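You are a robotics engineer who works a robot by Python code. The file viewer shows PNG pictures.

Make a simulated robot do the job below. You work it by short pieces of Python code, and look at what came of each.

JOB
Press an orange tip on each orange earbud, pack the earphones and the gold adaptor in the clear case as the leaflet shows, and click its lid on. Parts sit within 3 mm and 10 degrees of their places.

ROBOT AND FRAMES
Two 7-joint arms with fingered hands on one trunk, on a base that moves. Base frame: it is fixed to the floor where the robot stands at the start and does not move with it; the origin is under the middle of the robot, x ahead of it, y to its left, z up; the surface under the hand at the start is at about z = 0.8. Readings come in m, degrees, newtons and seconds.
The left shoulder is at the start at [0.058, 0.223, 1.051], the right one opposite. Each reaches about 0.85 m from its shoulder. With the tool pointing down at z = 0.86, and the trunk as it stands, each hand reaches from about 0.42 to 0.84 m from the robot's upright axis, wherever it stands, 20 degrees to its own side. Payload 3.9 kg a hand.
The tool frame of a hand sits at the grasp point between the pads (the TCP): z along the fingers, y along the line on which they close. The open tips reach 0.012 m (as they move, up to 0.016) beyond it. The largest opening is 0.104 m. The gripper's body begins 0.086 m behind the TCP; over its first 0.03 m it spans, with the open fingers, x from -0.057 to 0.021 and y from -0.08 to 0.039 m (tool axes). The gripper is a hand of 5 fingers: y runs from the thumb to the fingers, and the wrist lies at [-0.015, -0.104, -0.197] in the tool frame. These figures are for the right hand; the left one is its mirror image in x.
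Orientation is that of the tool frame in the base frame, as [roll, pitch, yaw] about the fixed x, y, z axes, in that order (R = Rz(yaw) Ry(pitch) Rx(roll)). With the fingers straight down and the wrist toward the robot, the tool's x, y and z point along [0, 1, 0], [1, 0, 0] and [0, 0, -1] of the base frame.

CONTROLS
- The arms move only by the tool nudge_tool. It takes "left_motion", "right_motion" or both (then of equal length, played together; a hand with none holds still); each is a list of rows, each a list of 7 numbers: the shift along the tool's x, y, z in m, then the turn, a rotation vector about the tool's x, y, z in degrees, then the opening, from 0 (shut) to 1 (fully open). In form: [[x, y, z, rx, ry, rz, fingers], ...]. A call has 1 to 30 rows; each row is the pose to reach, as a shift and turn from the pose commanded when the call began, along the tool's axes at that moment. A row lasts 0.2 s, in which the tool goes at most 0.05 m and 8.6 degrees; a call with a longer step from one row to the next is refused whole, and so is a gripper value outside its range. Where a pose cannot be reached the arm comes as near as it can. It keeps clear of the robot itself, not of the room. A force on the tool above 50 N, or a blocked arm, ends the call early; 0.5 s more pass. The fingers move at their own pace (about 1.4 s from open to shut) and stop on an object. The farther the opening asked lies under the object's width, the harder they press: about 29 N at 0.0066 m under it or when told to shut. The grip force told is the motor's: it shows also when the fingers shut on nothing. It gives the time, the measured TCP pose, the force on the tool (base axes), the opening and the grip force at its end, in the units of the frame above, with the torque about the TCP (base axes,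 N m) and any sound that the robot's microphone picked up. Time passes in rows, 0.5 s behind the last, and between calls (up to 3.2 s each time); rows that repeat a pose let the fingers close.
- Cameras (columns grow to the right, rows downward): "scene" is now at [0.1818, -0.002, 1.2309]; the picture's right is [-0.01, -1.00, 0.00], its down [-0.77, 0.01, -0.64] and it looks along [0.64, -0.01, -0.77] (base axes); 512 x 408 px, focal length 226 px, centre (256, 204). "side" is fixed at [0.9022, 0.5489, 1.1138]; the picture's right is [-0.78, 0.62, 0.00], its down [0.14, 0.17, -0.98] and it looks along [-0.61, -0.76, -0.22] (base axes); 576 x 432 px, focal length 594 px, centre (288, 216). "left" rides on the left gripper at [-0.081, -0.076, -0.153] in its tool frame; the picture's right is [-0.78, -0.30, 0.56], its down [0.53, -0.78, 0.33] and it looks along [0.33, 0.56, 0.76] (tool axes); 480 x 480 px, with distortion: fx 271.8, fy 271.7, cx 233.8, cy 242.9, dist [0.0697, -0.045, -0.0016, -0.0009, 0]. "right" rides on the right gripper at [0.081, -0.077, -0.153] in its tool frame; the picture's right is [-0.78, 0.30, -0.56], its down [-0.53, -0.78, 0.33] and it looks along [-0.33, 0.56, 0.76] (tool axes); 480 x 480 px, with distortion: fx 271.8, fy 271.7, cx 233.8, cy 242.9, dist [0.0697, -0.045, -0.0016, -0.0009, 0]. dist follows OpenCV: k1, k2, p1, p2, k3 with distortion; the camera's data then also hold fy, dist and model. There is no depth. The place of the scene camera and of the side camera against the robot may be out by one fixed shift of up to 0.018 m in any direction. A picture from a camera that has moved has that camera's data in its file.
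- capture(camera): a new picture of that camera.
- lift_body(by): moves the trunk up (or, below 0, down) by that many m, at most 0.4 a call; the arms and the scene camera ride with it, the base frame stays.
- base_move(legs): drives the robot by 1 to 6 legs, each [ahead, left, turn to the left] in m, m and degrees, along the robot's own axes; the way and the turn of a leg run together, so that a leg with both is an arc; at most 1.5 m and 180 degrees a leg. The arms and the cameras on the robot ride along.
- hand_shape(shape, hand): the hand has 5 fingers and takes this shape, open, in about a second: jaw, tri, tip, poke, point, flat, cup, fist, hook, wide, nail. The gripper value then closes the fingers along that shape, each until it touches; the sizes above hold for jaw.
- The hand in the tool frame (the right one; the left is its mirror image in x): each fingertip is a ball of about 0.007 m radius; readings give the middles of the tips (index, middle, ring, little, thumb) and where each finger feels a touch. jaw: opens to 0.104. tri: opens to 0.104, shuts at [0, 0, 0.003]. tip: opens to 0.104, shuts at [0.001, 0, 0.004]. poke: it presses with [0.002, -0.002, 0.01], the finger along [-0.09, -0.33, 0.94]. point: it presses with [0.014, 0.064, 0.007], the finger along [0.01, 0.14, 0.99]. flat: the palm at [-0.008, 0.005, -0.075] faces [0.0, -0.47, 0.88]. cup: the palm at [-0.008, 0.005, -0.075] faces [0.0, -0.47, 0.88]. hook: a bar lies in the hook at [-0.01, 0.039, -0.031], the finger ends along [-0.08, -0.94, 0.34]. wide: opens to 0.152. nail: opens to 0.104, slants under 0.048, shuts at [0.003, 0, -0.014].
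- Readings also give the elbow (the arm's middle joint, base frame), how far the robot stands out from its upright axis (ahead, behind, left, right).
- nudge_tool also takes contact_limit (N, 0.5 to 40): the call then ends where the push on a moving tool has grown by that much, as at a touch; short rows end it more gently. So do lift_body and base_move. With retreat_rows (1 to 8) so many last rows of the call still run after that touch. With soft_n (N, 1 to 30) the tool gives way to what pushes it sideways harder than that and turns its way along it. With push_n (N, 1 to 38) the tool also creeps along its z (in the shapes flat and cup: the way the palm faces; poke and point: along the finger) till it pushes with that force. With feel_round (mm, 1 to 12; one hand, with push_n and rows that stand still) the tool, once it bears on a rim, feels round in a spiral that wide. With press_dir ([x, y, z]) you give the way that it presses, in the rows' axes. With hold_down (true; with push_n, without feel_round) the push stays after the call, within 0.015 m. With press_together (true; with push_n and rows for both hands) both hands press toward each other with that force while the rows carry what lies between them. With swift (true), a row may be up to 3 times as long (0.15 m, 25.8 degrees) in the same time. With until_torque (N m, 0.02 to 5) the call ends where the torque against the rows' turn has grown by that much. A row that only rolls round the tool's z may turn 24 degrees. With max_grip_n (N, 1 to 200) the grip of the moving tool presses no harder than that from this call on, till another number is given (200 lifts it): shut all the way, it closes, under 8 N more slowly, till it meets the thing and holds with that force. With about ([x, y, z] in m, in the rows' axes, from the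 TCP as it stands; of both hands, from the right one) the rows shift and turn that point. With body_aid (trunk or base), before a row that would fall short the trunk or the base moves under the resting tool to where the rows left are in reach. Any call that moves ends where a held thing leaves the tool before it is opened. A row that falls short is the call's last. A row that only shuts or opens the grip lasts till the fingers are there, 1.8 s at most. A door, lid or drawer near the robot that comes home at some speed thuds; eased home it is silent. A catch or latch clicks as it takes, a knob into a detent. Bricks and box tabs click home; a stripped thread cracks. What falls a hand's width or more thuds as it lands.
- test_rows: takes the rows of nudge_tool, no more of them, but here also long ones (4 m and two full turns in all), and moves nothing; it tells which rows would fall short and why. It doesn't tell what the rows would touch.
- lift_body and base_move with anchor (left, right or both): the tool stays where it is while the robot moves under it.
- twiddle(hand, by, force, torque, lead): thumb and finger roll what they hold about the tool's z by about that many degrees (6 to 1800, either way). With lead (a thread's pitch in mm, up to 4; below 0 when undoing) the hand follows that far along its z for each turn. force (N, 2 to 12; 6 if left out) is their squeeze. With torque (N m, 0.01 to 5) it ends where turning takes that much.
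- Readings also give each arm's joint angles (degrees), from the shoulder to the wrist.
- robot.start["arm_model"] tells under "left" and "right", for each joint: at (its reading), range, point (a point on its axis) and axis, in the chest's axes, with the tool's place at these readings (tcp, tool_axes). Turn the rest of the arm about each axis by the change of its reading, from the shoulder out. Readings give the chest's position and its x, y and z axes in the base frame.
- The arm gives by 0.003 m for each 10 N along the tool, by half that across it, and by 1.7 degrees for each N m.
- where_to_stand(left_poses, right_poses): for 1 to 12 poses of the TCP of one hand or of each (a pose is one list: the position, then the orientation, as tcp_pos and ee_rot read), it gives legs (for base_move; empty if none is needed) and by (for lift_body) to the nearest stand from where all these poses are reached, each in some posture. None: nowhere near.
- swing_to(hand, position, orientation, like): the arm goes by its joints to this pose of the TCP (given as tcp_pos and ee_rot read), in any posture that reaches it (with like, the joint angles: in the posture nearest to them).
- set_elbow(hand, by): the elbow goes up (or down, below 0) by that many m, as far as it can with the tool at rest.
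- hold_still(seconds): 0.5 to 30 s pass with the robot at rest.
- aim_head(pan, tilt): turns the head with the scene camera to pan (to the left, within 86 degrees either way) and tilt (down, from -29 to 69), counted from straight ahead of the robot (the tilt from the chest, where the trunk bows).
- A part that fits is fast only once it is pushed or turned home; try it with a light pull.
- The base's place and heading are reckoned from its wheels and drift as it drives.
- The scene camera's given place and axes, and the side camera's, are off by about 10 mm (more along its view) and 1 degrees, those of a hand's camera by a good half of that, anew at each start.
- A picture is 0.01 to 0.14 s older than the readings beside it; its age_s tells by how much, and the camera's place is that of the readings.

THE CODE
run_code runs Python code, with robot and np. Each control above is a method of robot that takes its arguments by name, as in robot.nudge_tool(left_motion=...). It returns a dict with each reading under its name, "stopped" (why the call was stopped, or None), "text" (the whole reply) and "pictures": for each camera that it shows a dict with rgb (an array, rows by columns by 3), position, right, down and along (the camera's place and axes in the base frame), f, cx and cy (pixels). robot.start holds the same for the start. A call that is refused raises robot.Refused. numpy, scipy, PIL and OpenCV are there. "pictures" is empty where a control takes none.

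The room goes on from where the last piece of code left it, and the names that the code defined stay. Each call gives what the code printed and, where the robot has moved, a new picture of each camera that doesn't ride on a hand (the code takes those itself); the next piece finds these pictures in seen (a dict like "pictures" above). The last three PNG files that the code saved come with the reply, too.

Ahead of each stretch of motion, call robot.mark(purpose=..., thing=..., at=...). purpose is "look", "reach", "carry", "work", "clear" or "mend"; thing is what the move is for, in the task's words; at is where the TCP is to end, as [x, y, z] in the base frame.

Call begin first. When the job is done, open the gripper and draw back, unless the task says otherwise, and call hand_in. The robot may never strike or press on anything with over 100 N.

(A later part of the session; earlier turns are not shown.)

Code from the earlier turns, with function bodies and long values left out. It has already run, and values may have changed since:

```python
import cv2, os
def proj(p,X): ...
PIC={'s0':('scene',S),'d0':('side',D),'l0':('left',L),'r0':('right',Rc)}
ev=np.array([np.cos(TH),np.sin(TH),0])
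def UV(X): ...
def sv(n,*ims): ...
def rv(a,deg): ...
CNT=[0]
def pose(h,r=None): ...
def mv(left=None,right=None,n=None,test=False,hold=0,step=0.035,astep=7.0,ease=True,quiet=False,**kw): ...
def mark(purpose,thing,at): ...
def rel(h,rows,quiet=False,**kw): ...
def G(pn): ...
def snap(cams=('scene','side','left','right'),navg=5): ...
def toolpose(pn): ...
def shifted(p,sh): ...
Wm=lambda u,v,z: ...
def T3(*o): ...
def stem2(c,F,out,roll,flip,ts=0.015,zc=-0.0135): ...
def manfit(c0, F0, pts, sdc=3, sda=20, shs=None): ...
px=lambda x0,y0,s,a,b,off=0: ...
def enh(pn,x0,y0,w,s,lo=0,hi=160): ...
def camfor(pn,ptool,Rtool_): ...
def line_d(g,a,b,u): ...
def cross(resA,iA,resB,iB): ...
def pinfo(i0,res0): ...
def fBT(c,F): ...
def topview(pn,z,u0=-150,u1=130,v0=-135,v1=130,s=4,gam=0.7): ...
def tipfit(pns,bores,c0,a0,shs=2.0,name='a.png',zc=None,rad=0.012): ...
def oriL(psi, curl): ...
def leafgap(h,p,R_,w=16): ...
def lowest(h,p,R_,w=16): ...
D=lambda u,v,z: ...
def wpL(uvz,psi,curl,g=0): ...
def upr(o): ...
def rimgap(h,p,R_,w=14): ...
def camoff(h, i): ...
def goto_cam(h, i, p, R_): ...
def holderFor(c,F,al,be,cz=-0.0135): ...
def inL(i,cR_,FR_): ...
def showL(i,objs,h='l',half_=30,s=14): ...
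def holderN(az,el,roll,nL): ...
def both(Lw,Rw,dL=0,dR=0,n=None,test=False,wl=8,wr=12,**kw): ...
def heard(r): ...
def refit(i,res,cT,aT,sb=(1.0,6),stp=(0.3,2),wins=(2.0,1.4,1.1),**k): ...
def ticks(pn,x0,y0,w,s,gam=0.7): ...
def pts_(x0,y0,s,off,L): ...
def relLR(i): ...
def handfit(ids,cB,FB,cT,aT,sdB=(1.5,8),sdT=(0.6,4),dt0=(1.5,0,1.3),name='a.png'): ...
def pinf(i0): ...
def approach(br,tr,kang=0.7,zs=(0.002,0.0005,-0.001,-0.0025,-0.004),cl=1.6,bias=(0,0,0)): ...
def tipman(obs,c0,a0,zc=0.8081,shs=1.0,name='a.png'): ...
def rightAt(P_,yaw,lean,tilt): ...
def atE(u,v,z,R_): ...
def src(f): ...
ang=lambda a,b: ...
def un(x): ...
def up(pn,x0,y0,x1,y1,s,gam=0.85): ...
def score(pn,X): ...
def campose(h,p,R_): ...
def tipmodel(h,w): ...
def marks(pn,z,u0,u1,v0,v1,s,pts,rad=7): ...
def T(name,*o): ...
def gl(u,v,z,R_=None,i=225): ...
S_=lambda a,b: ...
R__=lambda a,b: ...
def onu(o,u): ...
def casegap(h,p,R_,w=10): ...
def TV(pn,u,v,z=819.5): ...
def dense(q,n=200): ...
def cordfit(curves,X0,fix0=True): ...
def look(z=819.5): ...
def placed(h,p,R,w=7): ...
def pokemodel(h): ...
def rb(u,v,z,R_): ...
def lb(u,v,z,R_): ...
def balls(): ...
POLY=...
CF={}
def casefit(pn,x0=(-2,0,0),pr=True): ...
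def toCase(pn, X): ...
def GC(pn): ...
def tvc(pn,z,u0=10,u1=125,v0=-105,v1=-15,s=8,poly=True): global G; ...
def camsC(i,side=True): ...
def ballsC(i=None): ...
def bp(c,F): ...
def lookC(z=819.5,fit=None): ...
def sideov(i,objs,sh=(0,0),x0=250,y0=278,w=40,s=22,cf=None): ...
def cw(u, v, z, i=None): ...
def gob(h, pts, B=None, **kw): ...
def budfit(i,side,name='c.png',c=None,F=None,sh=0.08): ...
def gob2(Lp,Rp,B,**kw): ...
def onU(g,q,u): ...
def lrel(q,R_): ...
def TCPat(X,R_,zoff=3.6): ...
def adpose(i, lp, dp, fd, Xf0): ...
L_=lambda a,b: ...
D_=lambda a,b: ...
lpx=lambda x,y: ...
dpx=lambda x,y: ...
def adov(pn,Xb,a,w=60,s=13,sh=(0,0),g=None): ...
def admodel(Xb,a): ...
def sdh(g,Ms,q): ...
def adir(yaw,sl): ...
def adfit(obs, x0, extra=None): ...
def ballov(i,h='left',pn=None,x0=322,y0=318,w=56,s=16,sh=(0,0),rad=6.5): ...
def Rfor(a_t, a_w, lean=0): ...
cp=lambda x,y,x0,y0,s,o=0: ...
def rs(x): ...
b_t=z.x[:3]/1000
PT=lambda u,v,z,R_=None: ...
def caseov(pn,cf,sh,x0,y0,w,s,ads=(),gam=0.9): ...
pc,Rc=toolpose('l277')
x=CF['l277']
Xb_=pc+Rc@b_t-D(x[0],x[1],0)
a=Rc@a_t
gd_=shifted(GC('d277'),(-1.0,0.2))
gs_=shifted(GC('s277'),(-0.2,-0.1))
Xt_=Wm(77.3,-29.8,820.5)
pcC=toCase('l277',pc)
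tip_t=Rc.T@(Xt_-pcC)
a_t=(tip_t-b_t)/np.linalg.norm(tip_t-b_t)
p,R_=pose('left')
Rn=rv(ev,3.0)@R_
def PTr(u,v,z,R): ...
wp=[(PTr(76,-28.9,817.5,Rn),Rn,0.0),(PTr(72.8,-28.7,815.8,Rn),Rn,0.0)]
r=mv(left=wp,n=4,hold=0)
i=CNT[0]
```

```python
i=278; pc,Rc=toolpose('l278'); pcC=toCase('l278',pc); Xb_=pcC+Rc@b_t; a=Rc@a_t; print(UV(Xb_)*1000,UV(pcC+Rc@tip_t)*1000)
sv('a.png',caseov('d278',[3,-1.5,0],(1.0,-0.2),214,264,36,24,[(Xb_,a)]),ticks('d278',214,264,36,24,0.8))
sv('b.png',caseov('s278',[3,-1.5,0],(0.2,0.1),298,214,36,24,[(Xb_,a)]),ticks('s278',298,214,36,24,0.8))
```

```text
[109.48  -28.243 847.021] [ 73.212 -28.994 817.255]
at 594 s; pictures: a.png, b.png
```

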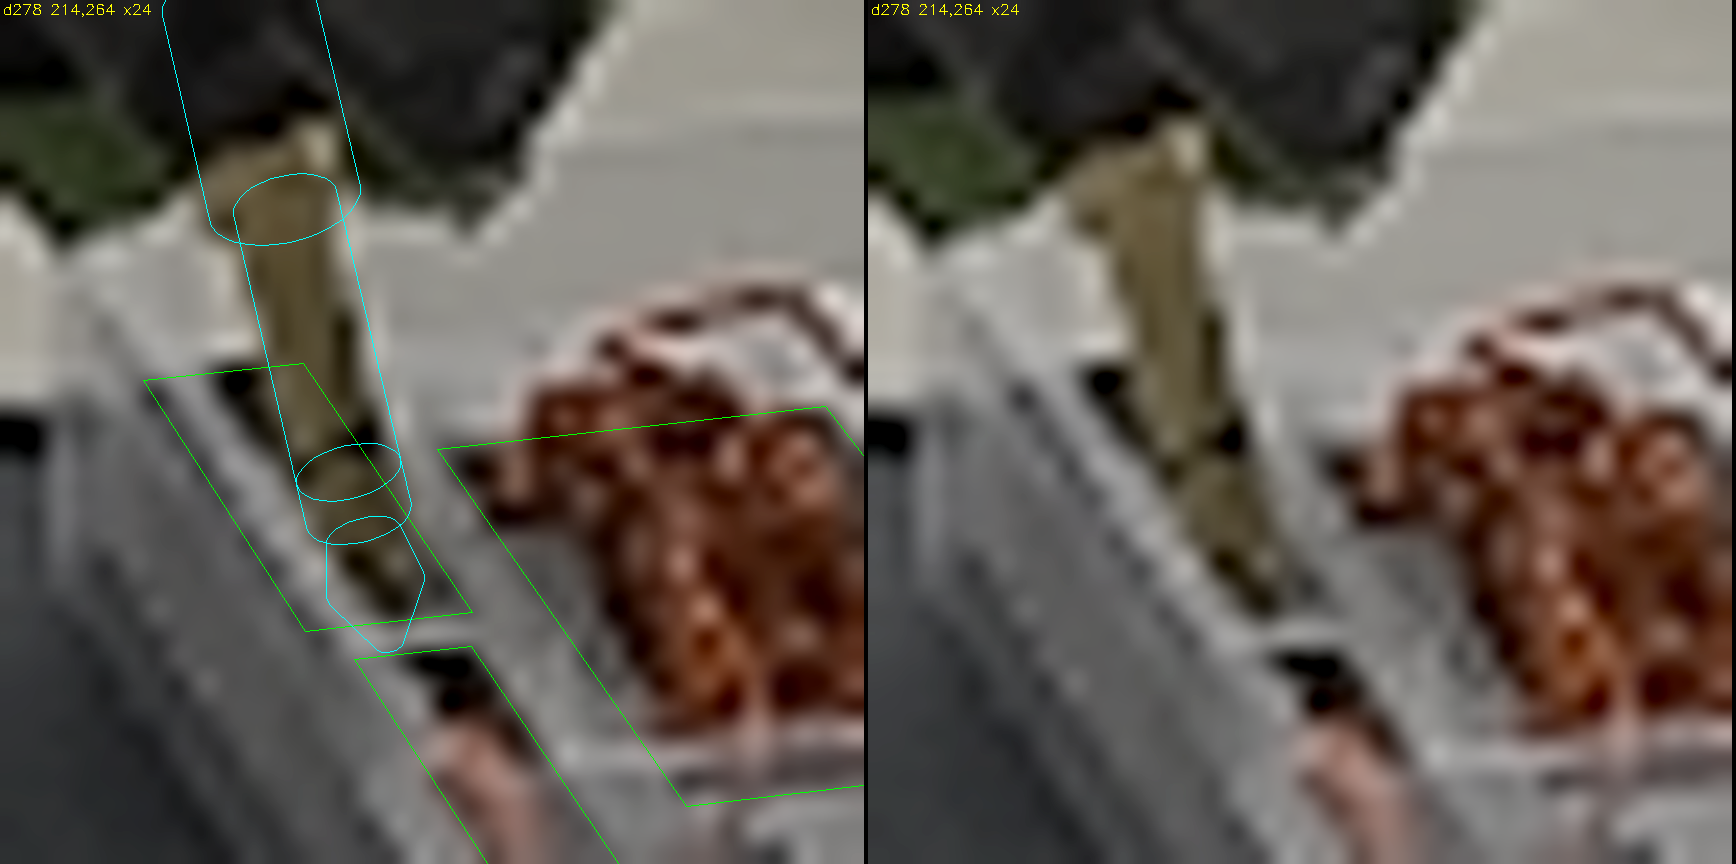

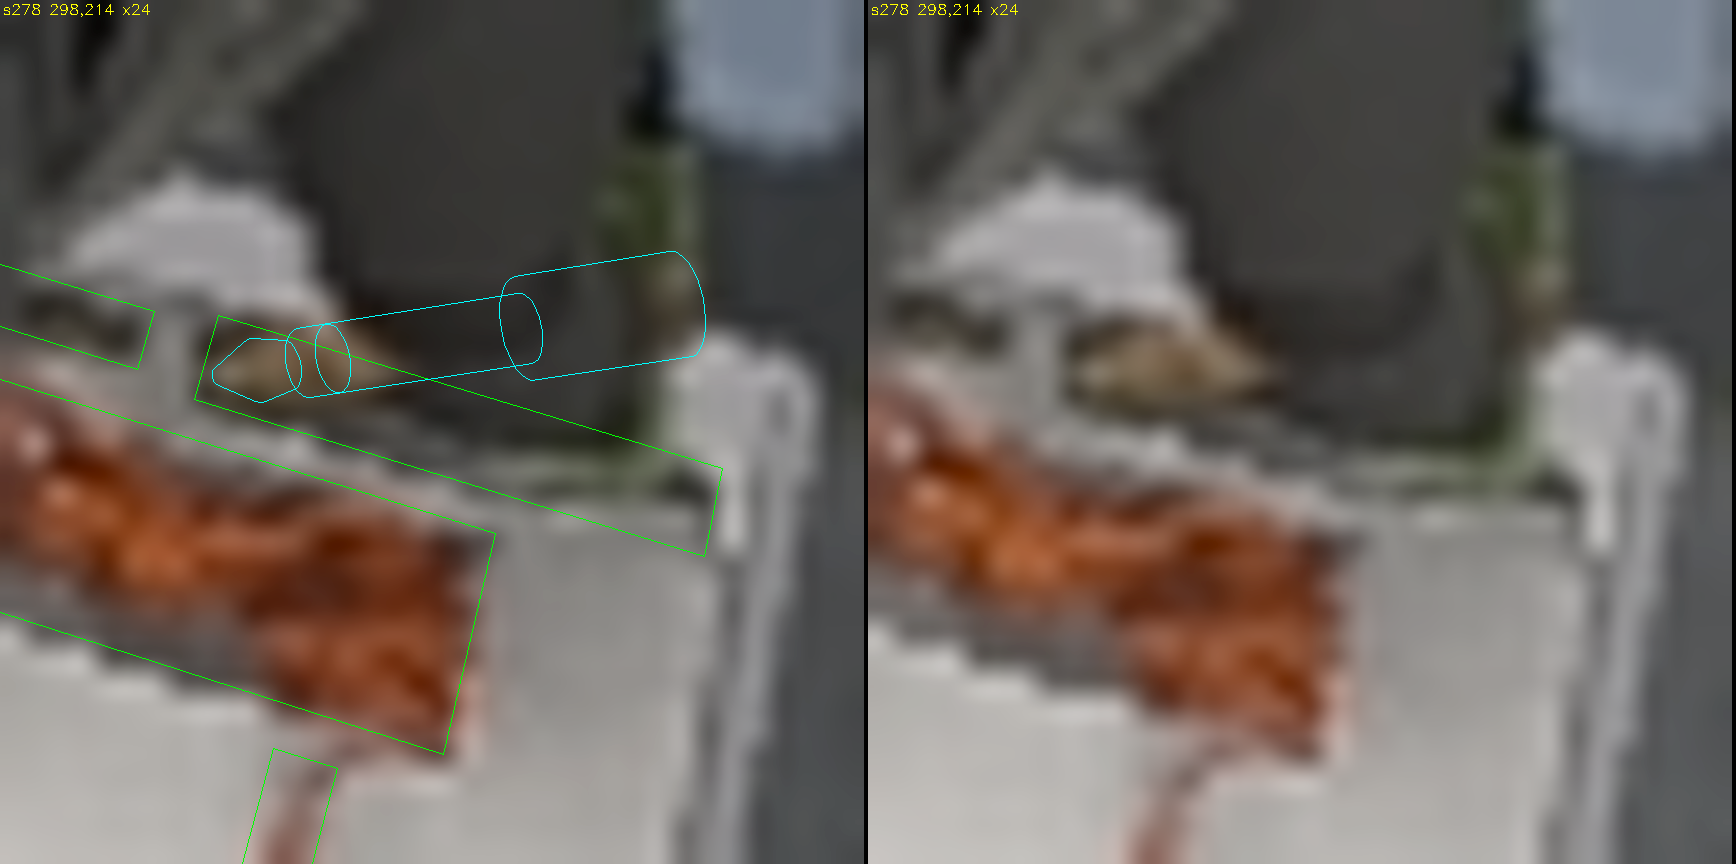

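```python
p,R_=pose('left'); d0=D(-0.7,-0.2,-2.0)
mark('carry','gold adaptor',p+d0)
rows=[[*(R_.T@d0),0,0,0,0.0],[*(R_.T@d0),0,0,0,0.0]]
r=rel('left',rows,quiet=True); heard(r); print(r['left_wrist_force'],r['stopped'])
d1=D(-22,4,24); mark('clear','gold adaptor',p+d0+d1)
rows=[[0,0,0,0,0,0,0.115]]*2+[[*(R_.T@(d1*t+D(22*t*(1-t),0,0))),0,0,0,0.115] for t in (0.3,0.7,1.0)]
r=rel('left',rows); heard(r)
snap(navg=8); i=CNT[0]
for h in 'lr': casefit(h+str(i),tuple(CF[h+'278'][:2])+(0,))
sv('b.png',ticks('d%d'%i,208,258,56,16,0.9),ticks('s%d'%i,272,208,60,15,0.9)); sv('a.png',tvc('l%d'%i,819.5,60,130,-75,-10,12),tvc('r%d'%i,819.5,60,130,-75,-10,12))
```

```text
[0.3, 0.2, -0.2] None
stopped: None | clock 597.0 | {"left joints allow a turn about the tool's z of": [50.0, -110.0], 'stops so far': 1}
left uvz [ 81.48  -26.083 866.6  ] rot [177.8, 25.8, 75.9] F [-0.4, -0.6, -0.7] T [-0.01, 0.01, 0.0] w 0.0098 gf 0.1 idx [-0.0009, 0.0131, 0.0039] th [0.0004, -0.0159, 0.004] q [84.5, 12.6, -77.9, 109.0, 42.8, -73.5, 90.1]
snap 279
l279 case du,dv,turn [ 2.08 -2.67  0.31] score 141
r279 case du,dv,turn [ 4.06 -0.66  0.46] score 141
at 597 s; pictures: scene, side, b.png, a.png
```

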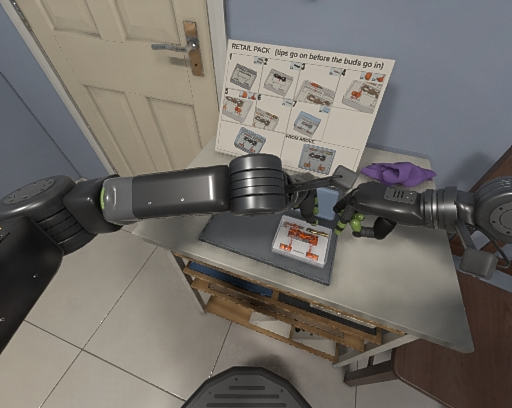

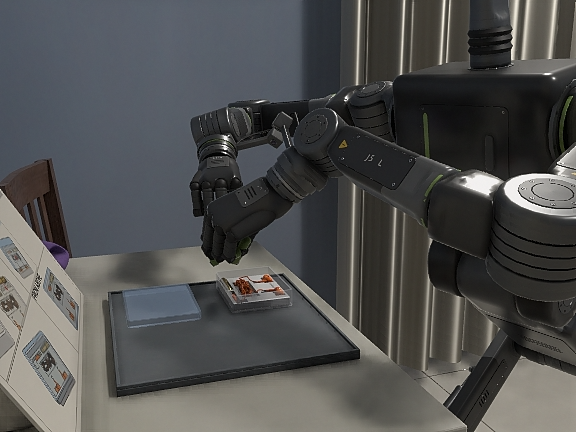

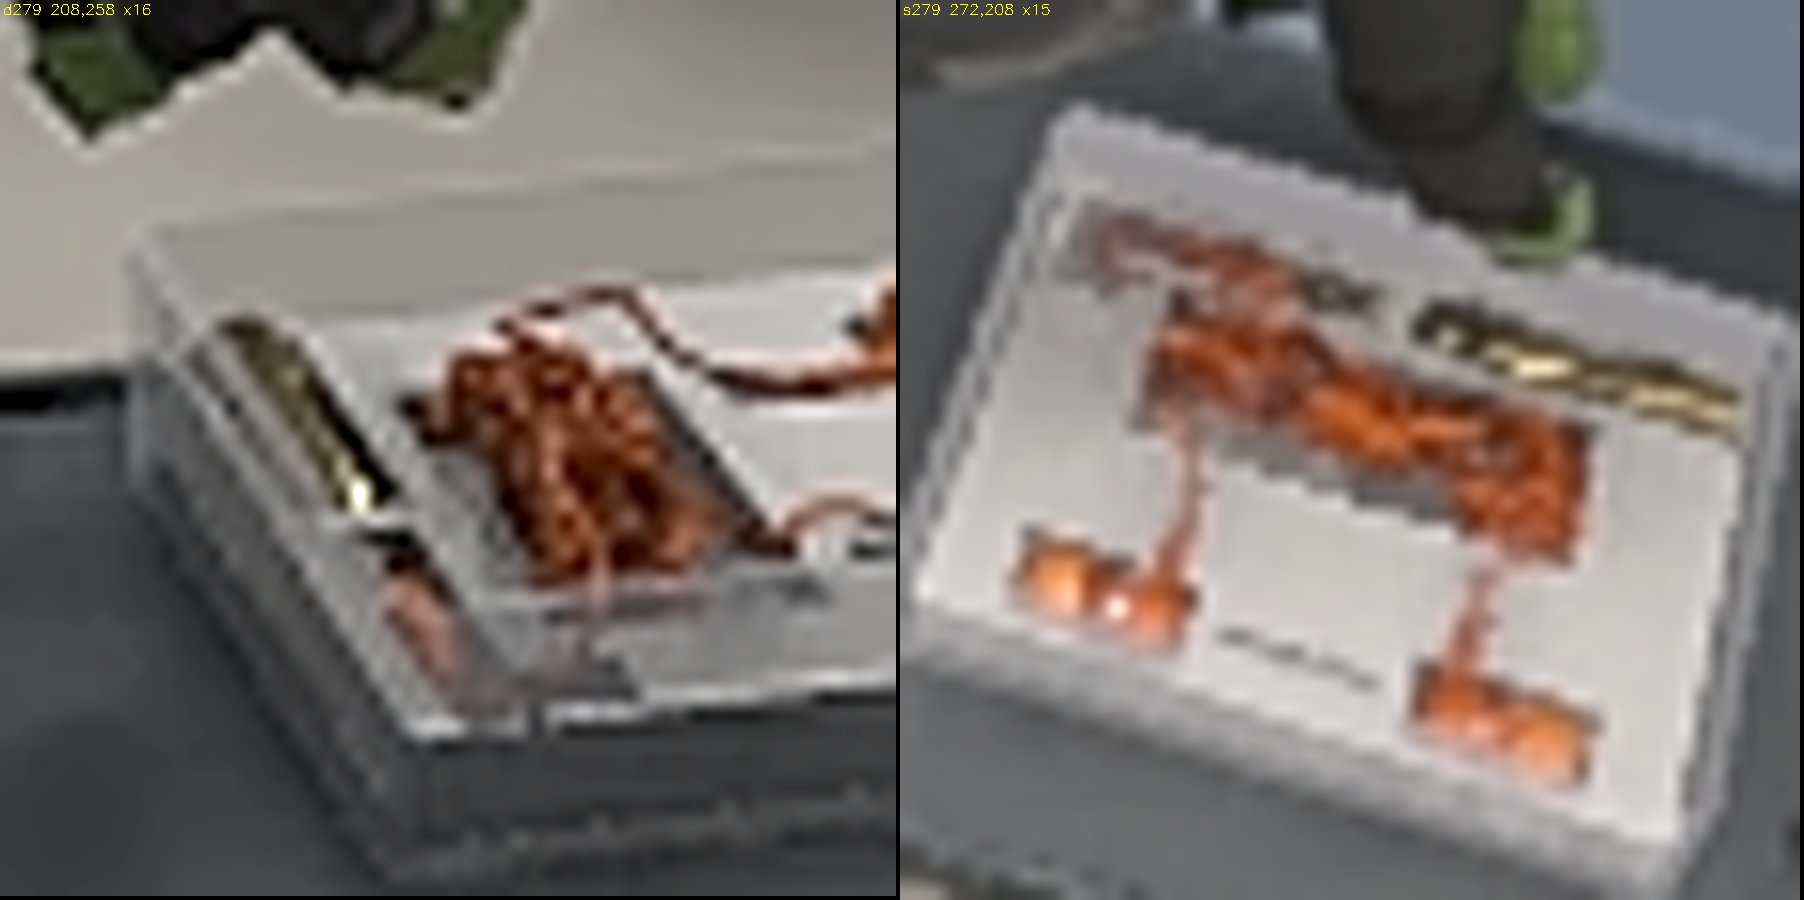

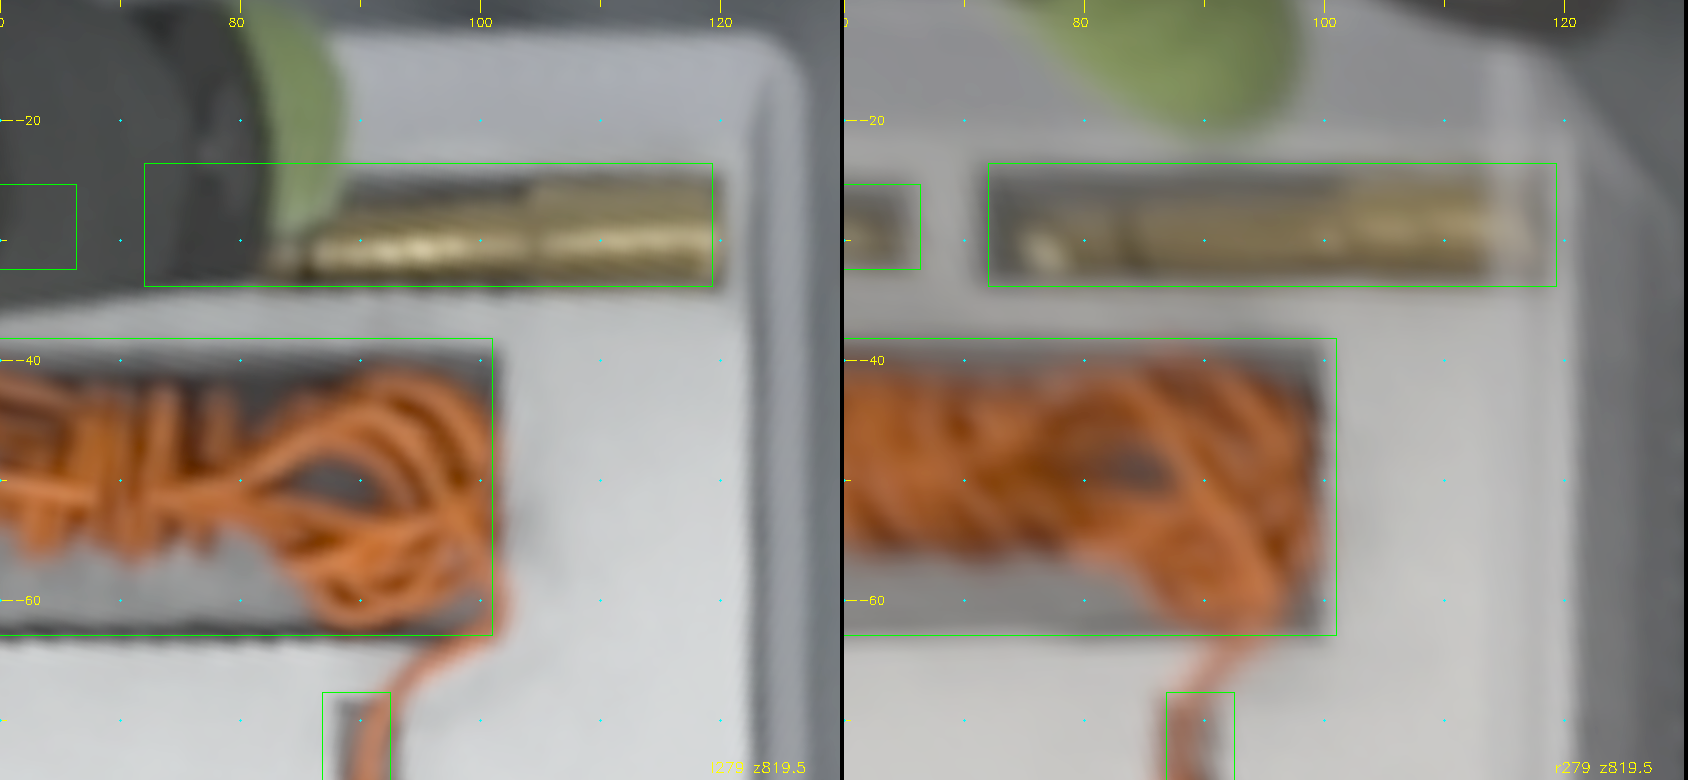

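```python
i=279
Xb_=Wm(119,-29,818.3); a=Wm(73,-30.3,817)-Xb_
sv('a.png',caseov('d279',[3,-1.5,0],(1.0,-0.2),214,264,36,24,[(Xb_,a)]),ticks('d279',214,264,36,24,0.8))
sv('b.png',PIC['l279'][1]['rgb'],PIC['r279'][1]['rgb'],ticks('d279',115,270,100,5,0.8))
sv('c.png',ticks('s276',210,35,190,5,1.0),ticks('s276',275,170,75,12,0.9))
```

```text
at 597 s; pictures: a.png, b.png, c.png
```

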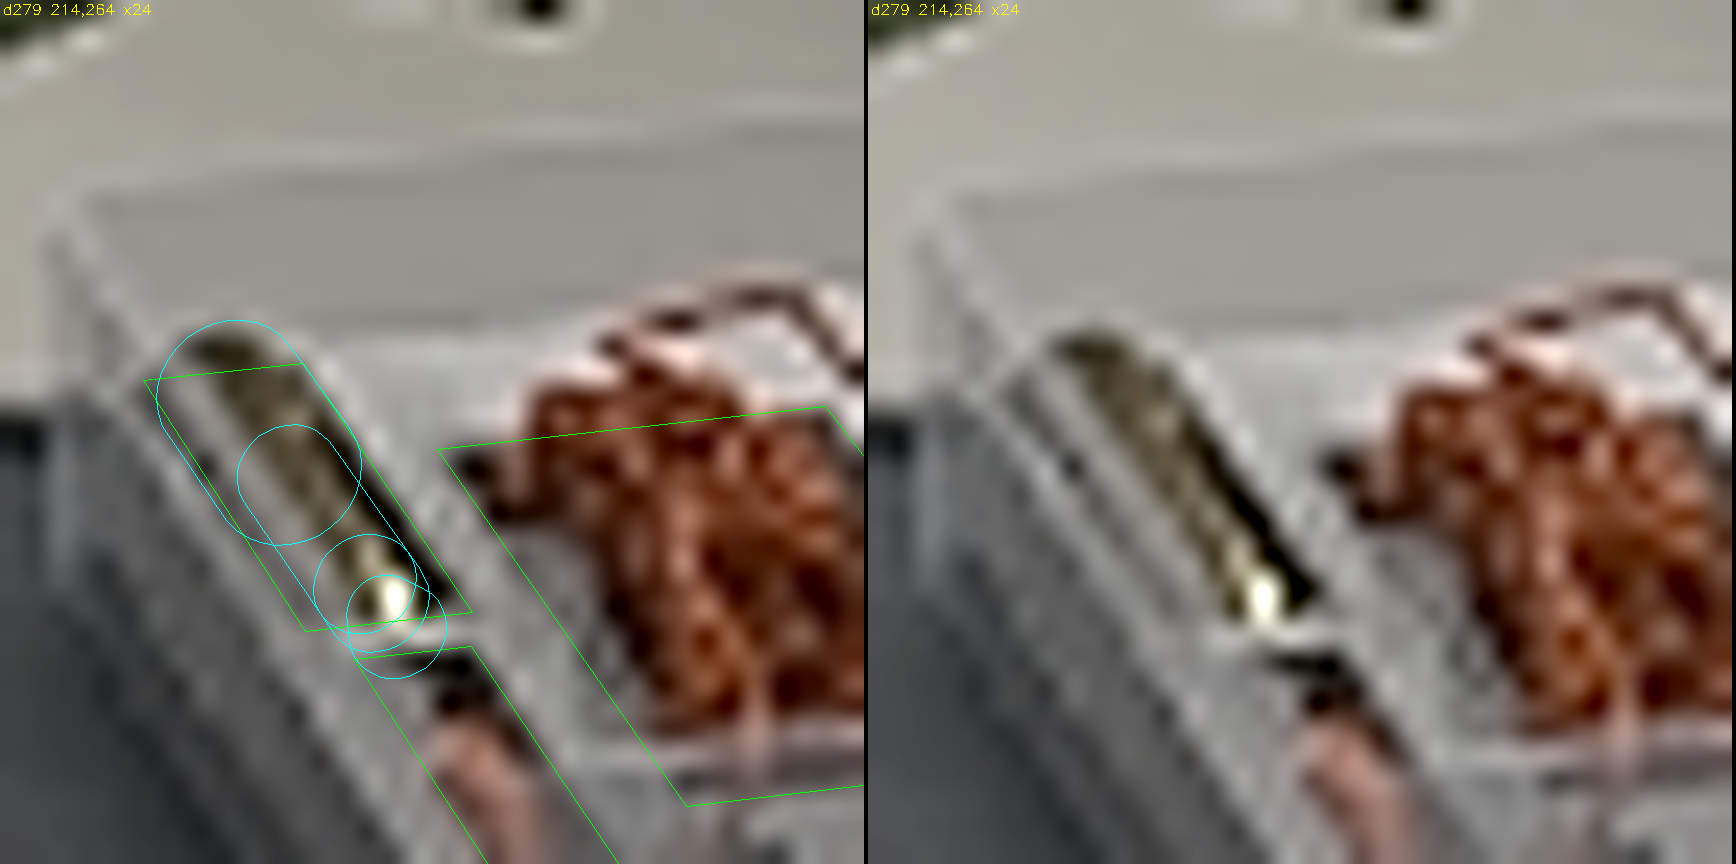

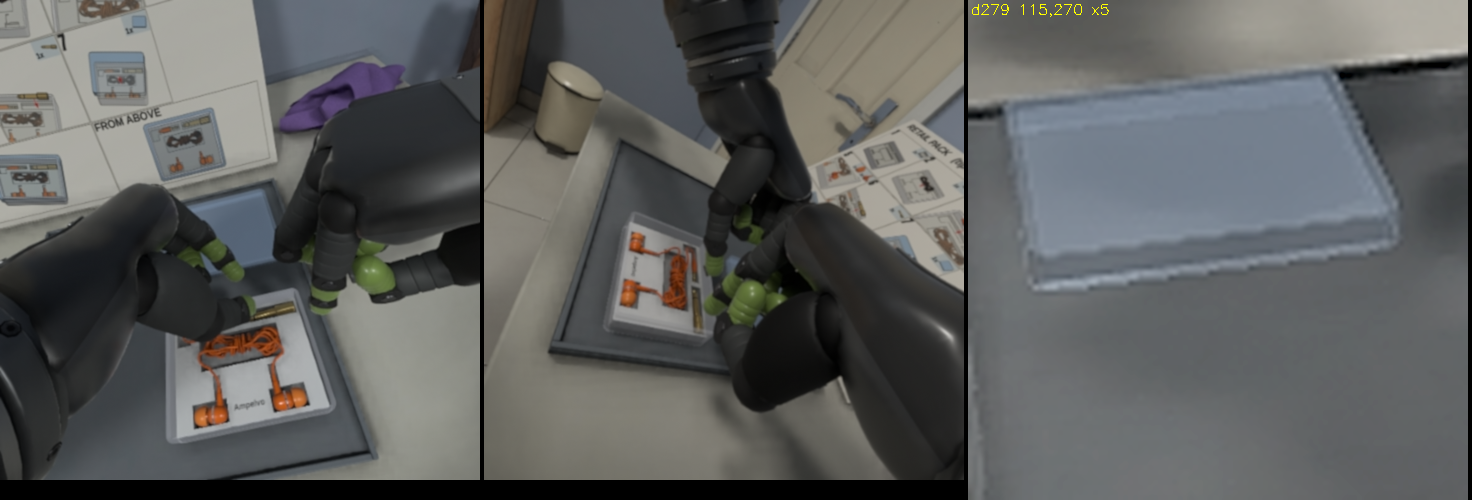

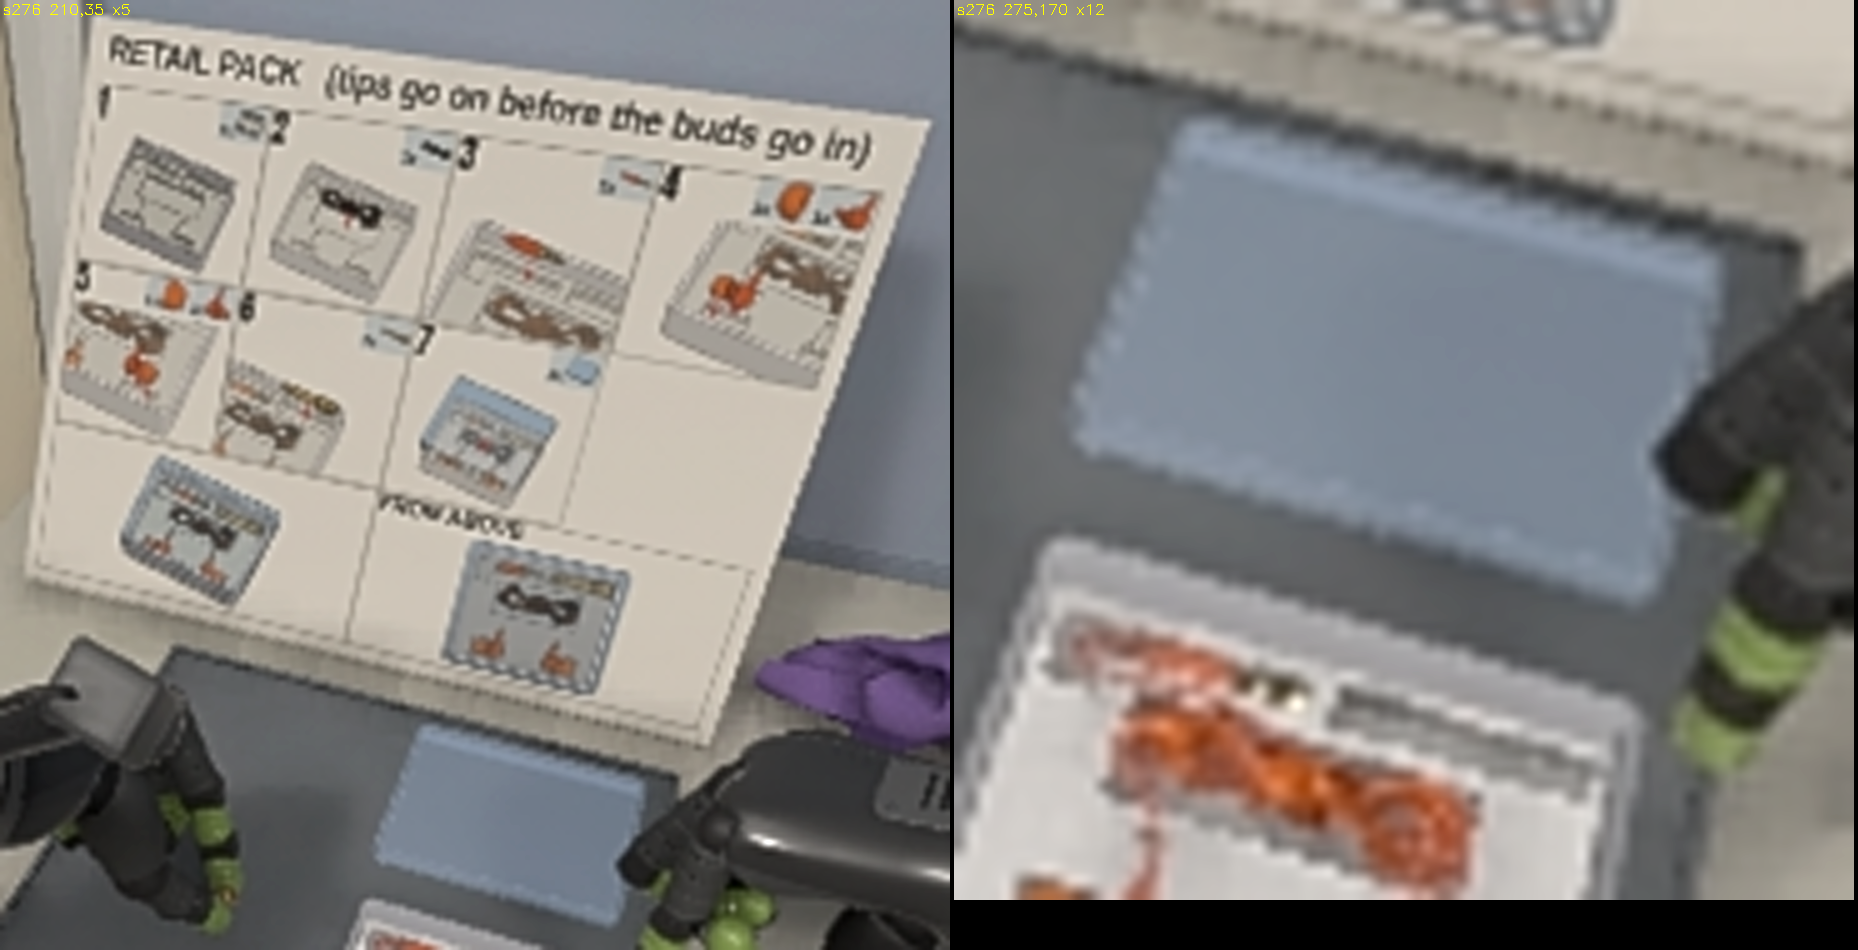

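```python
sv('a.png',ticks('l279',135,100,95,9,1.0),ticks('l279',160,280,180,5,1.0))
sv('b.png',tvc('l279',822),tvc('r279',822))
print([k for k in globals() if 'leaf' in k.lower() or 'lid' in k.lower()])
```

```text
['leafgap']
at 597 s; pictures: a.png, b.png
```

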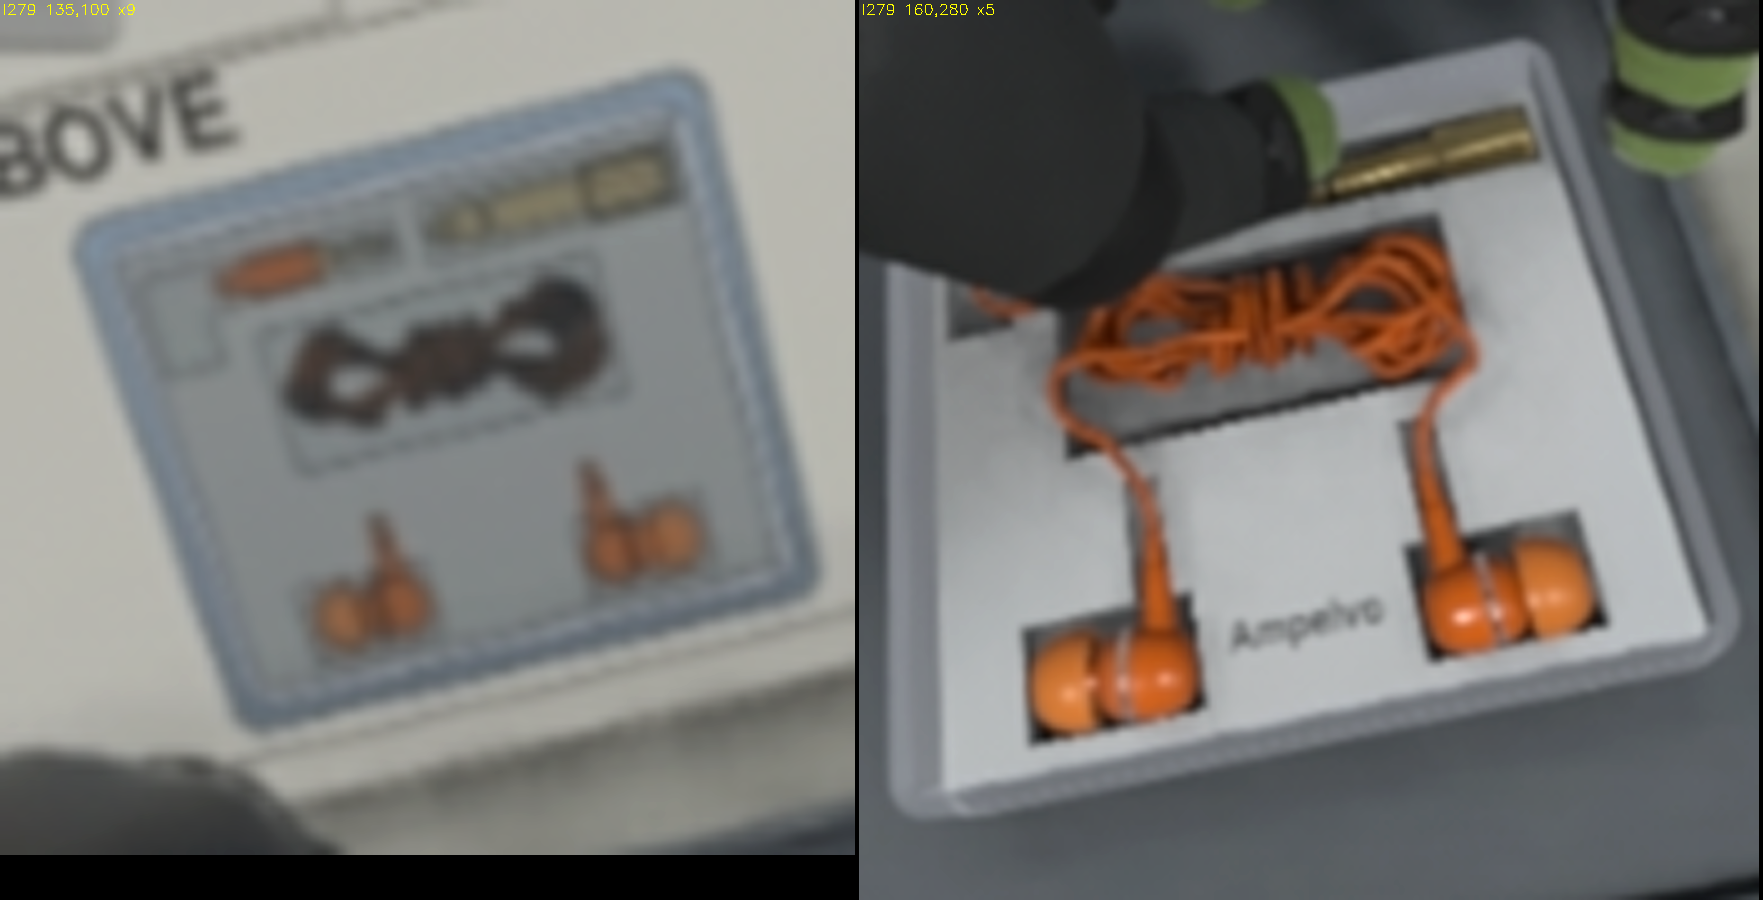

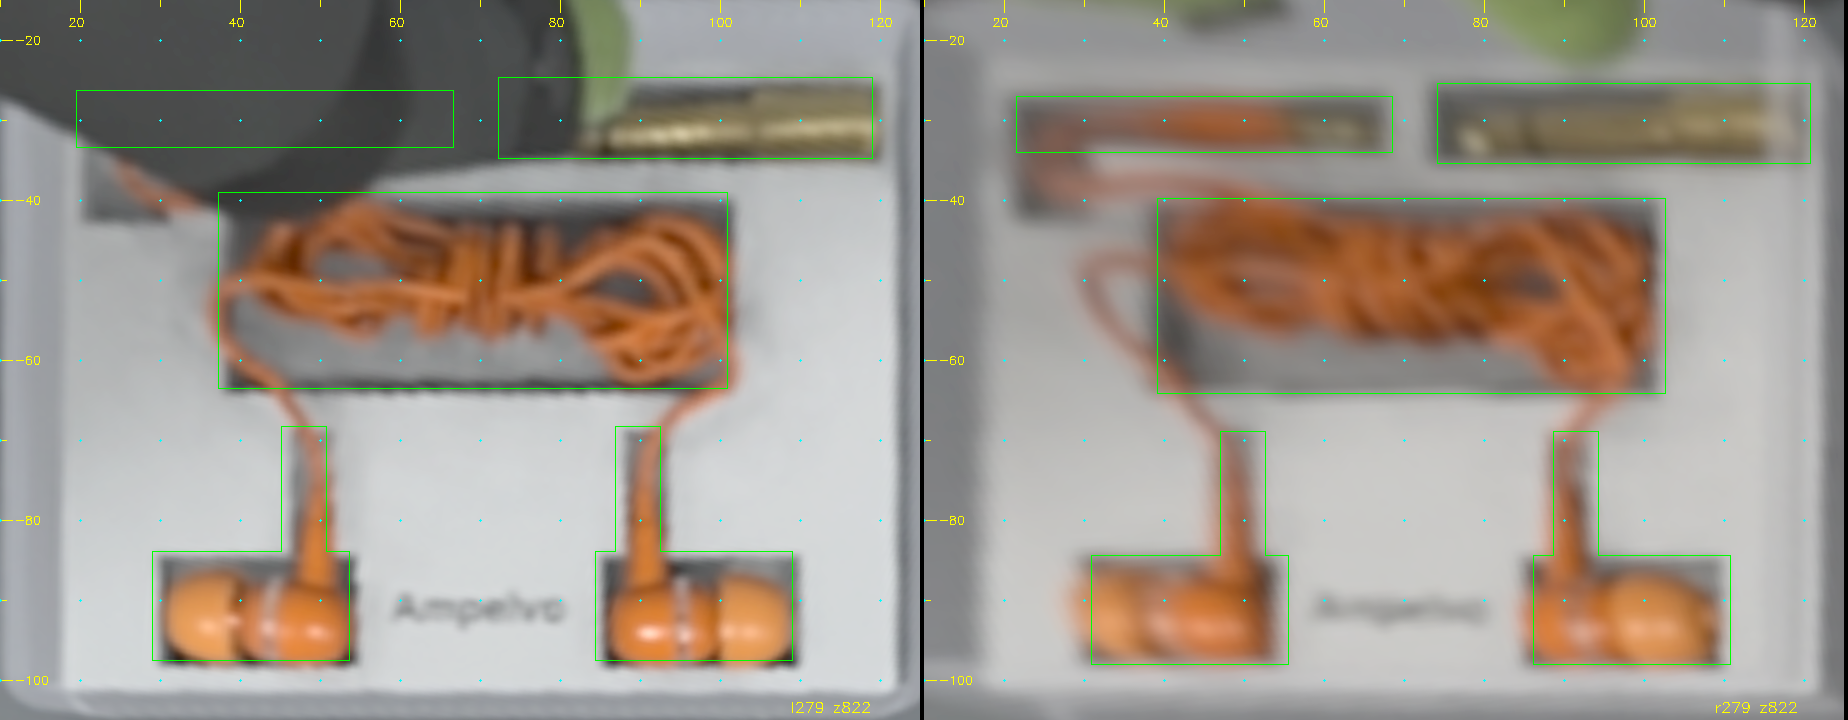

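```python
im=ticks('l279',135,100,95,9,1.0)
srcp=np.float32([(257,330),(592,250),(632,392),(300,475),(298,585),(315,668),(700,490),(720,572),(133,282),(668,138)])
dstp=np.float32([(36.6,-38.2),(101,-38.2),(101,-62.9),(36.6,-62.9),(28.2,-83.5),(28.2,-97.3),(109.2,-83.5),(109.2,-97.3),(18.7,-25.3),(119.3,-23.6)])
s_=8; dd=np.c_[(dstp[:,0]-10)*s_,(-15-dstp[:,1])*s_].astype(np.float32); Hh,_=cv2.findHomography(srcp,dd,0)
print((cv2.perspectiveTransform(srcp[None],Hh)[0]-dd).round()/s_)
o=cv2.warpPerspective(im,Hh,(920,720)); o=np.clip((o.astype(float)-40)*1.7,0,255).astype(np.uint8).copy()
for Q in POLY: cv2.polylines(o,[np.round(np.array([((u-10)*s_,(-15-v)*s_) for u,v in Q])).astype(np.int32)],True,(0,255,0),1)
sv('a.png',o,tvc('l276',820))
```

```text
[[ 0.5   -0.25 ]
 [-0.125  0.   ]
 [ 0.25   0.25 ]
 [-0.25   0.625]
 [ 1.25  -1.125]
 [-0.75   0.5  ]
 [-0.    -0.875]
 [-0.25   0.75 ]
 [-0.625  0.25 ]
 [ 0.    -0.   ]]
at 597 s; pictures: a.png
```

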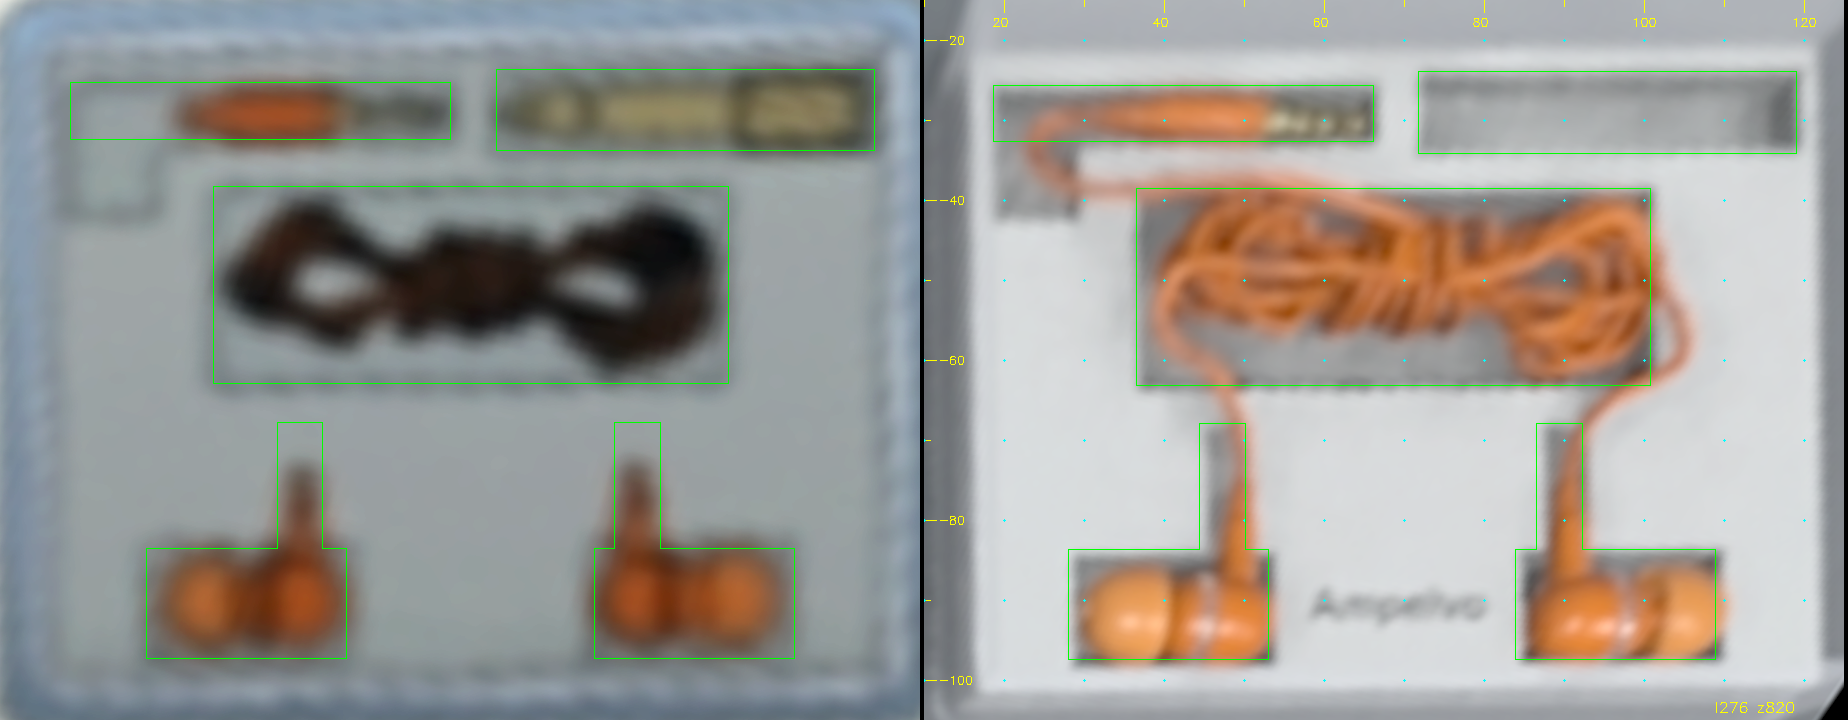

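```python
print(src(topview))
vis=[]
for k in range(255,280):
    pn='l%d'%k
    if pn in PIC:
        q=proj(G(pn),np.array([Wm(u,v,819) for u in (8,126) for v in (20,115)])); vis.append((k,q.round().astype(int).tolist()))
for v_ in vis[-14:]: print(v_)
sv('a.png',PIC['l276'][1]['rgb'],PIC['l277'][1]['rgb'],PIC['l267'][1]['rgb'],PIC['r267'][1]['rgb'])
sv('b.png',topview('l276',819,-10,140,5,130,6),topview('s276',819,-10,140,5,130,6))
```

```text
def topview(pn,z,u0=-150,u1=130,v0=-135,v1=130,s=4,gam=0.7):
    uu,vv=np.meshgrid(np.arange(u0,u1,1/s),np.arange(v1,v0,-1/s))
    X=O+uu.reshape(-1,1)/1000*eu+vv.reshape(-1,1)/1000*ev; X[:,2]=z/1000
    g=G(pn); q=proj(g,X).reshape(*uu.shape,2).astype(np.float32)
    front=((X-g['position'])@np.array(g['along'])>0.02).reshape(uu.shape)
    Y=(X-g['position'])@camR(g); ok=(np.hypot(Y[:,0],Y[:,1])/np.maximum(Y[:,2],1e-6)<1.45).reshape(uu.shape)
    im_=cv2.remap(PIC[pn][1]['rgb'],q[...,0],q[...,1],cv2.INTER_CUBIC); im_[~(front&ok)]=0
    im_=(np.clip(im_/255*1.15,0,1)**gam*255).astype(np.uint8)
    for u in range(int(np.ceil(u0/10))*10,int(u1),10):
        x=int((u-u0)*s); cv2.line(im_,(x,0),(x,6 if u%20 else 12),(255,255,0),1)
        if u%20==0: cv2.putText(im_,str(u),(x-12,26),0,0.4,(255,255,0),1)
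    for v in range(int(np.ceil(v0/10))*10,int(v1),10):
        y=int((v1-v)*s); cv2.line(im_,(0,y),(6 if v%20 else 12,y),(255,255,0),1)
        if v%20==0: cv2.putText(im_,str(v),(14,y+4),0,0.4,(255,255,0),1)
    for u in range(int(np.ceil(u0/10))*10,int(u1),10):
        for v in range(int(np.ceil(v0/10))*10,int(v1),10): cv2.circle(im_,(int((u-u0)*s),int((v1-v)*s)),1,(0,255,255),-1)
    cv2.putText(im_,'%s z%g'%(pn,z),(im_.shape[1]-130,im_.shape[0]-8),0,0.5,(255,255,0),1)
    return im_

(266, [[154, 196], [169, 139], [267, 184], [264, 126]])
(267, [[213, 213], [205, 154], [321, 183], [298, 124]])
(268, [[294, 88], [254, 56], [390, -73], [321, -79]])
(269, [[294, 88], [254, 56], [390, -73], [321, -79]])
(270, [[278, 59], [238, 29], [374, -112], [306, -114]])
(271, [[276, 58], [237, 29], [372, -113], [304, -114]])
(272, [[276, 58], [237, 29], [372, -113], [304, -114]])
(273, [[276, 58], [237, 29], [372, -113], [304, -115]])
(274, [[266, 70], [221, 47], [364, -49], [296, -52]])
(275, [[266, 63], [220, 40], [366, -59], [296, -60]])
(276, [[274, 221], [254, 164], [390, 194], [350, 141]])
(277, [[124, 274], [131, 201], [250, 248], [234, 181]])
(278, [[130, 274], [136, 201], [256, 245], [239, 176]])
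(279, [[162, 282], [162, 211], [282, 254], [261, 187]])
at 597 s; pictures: a.png, b.png
```

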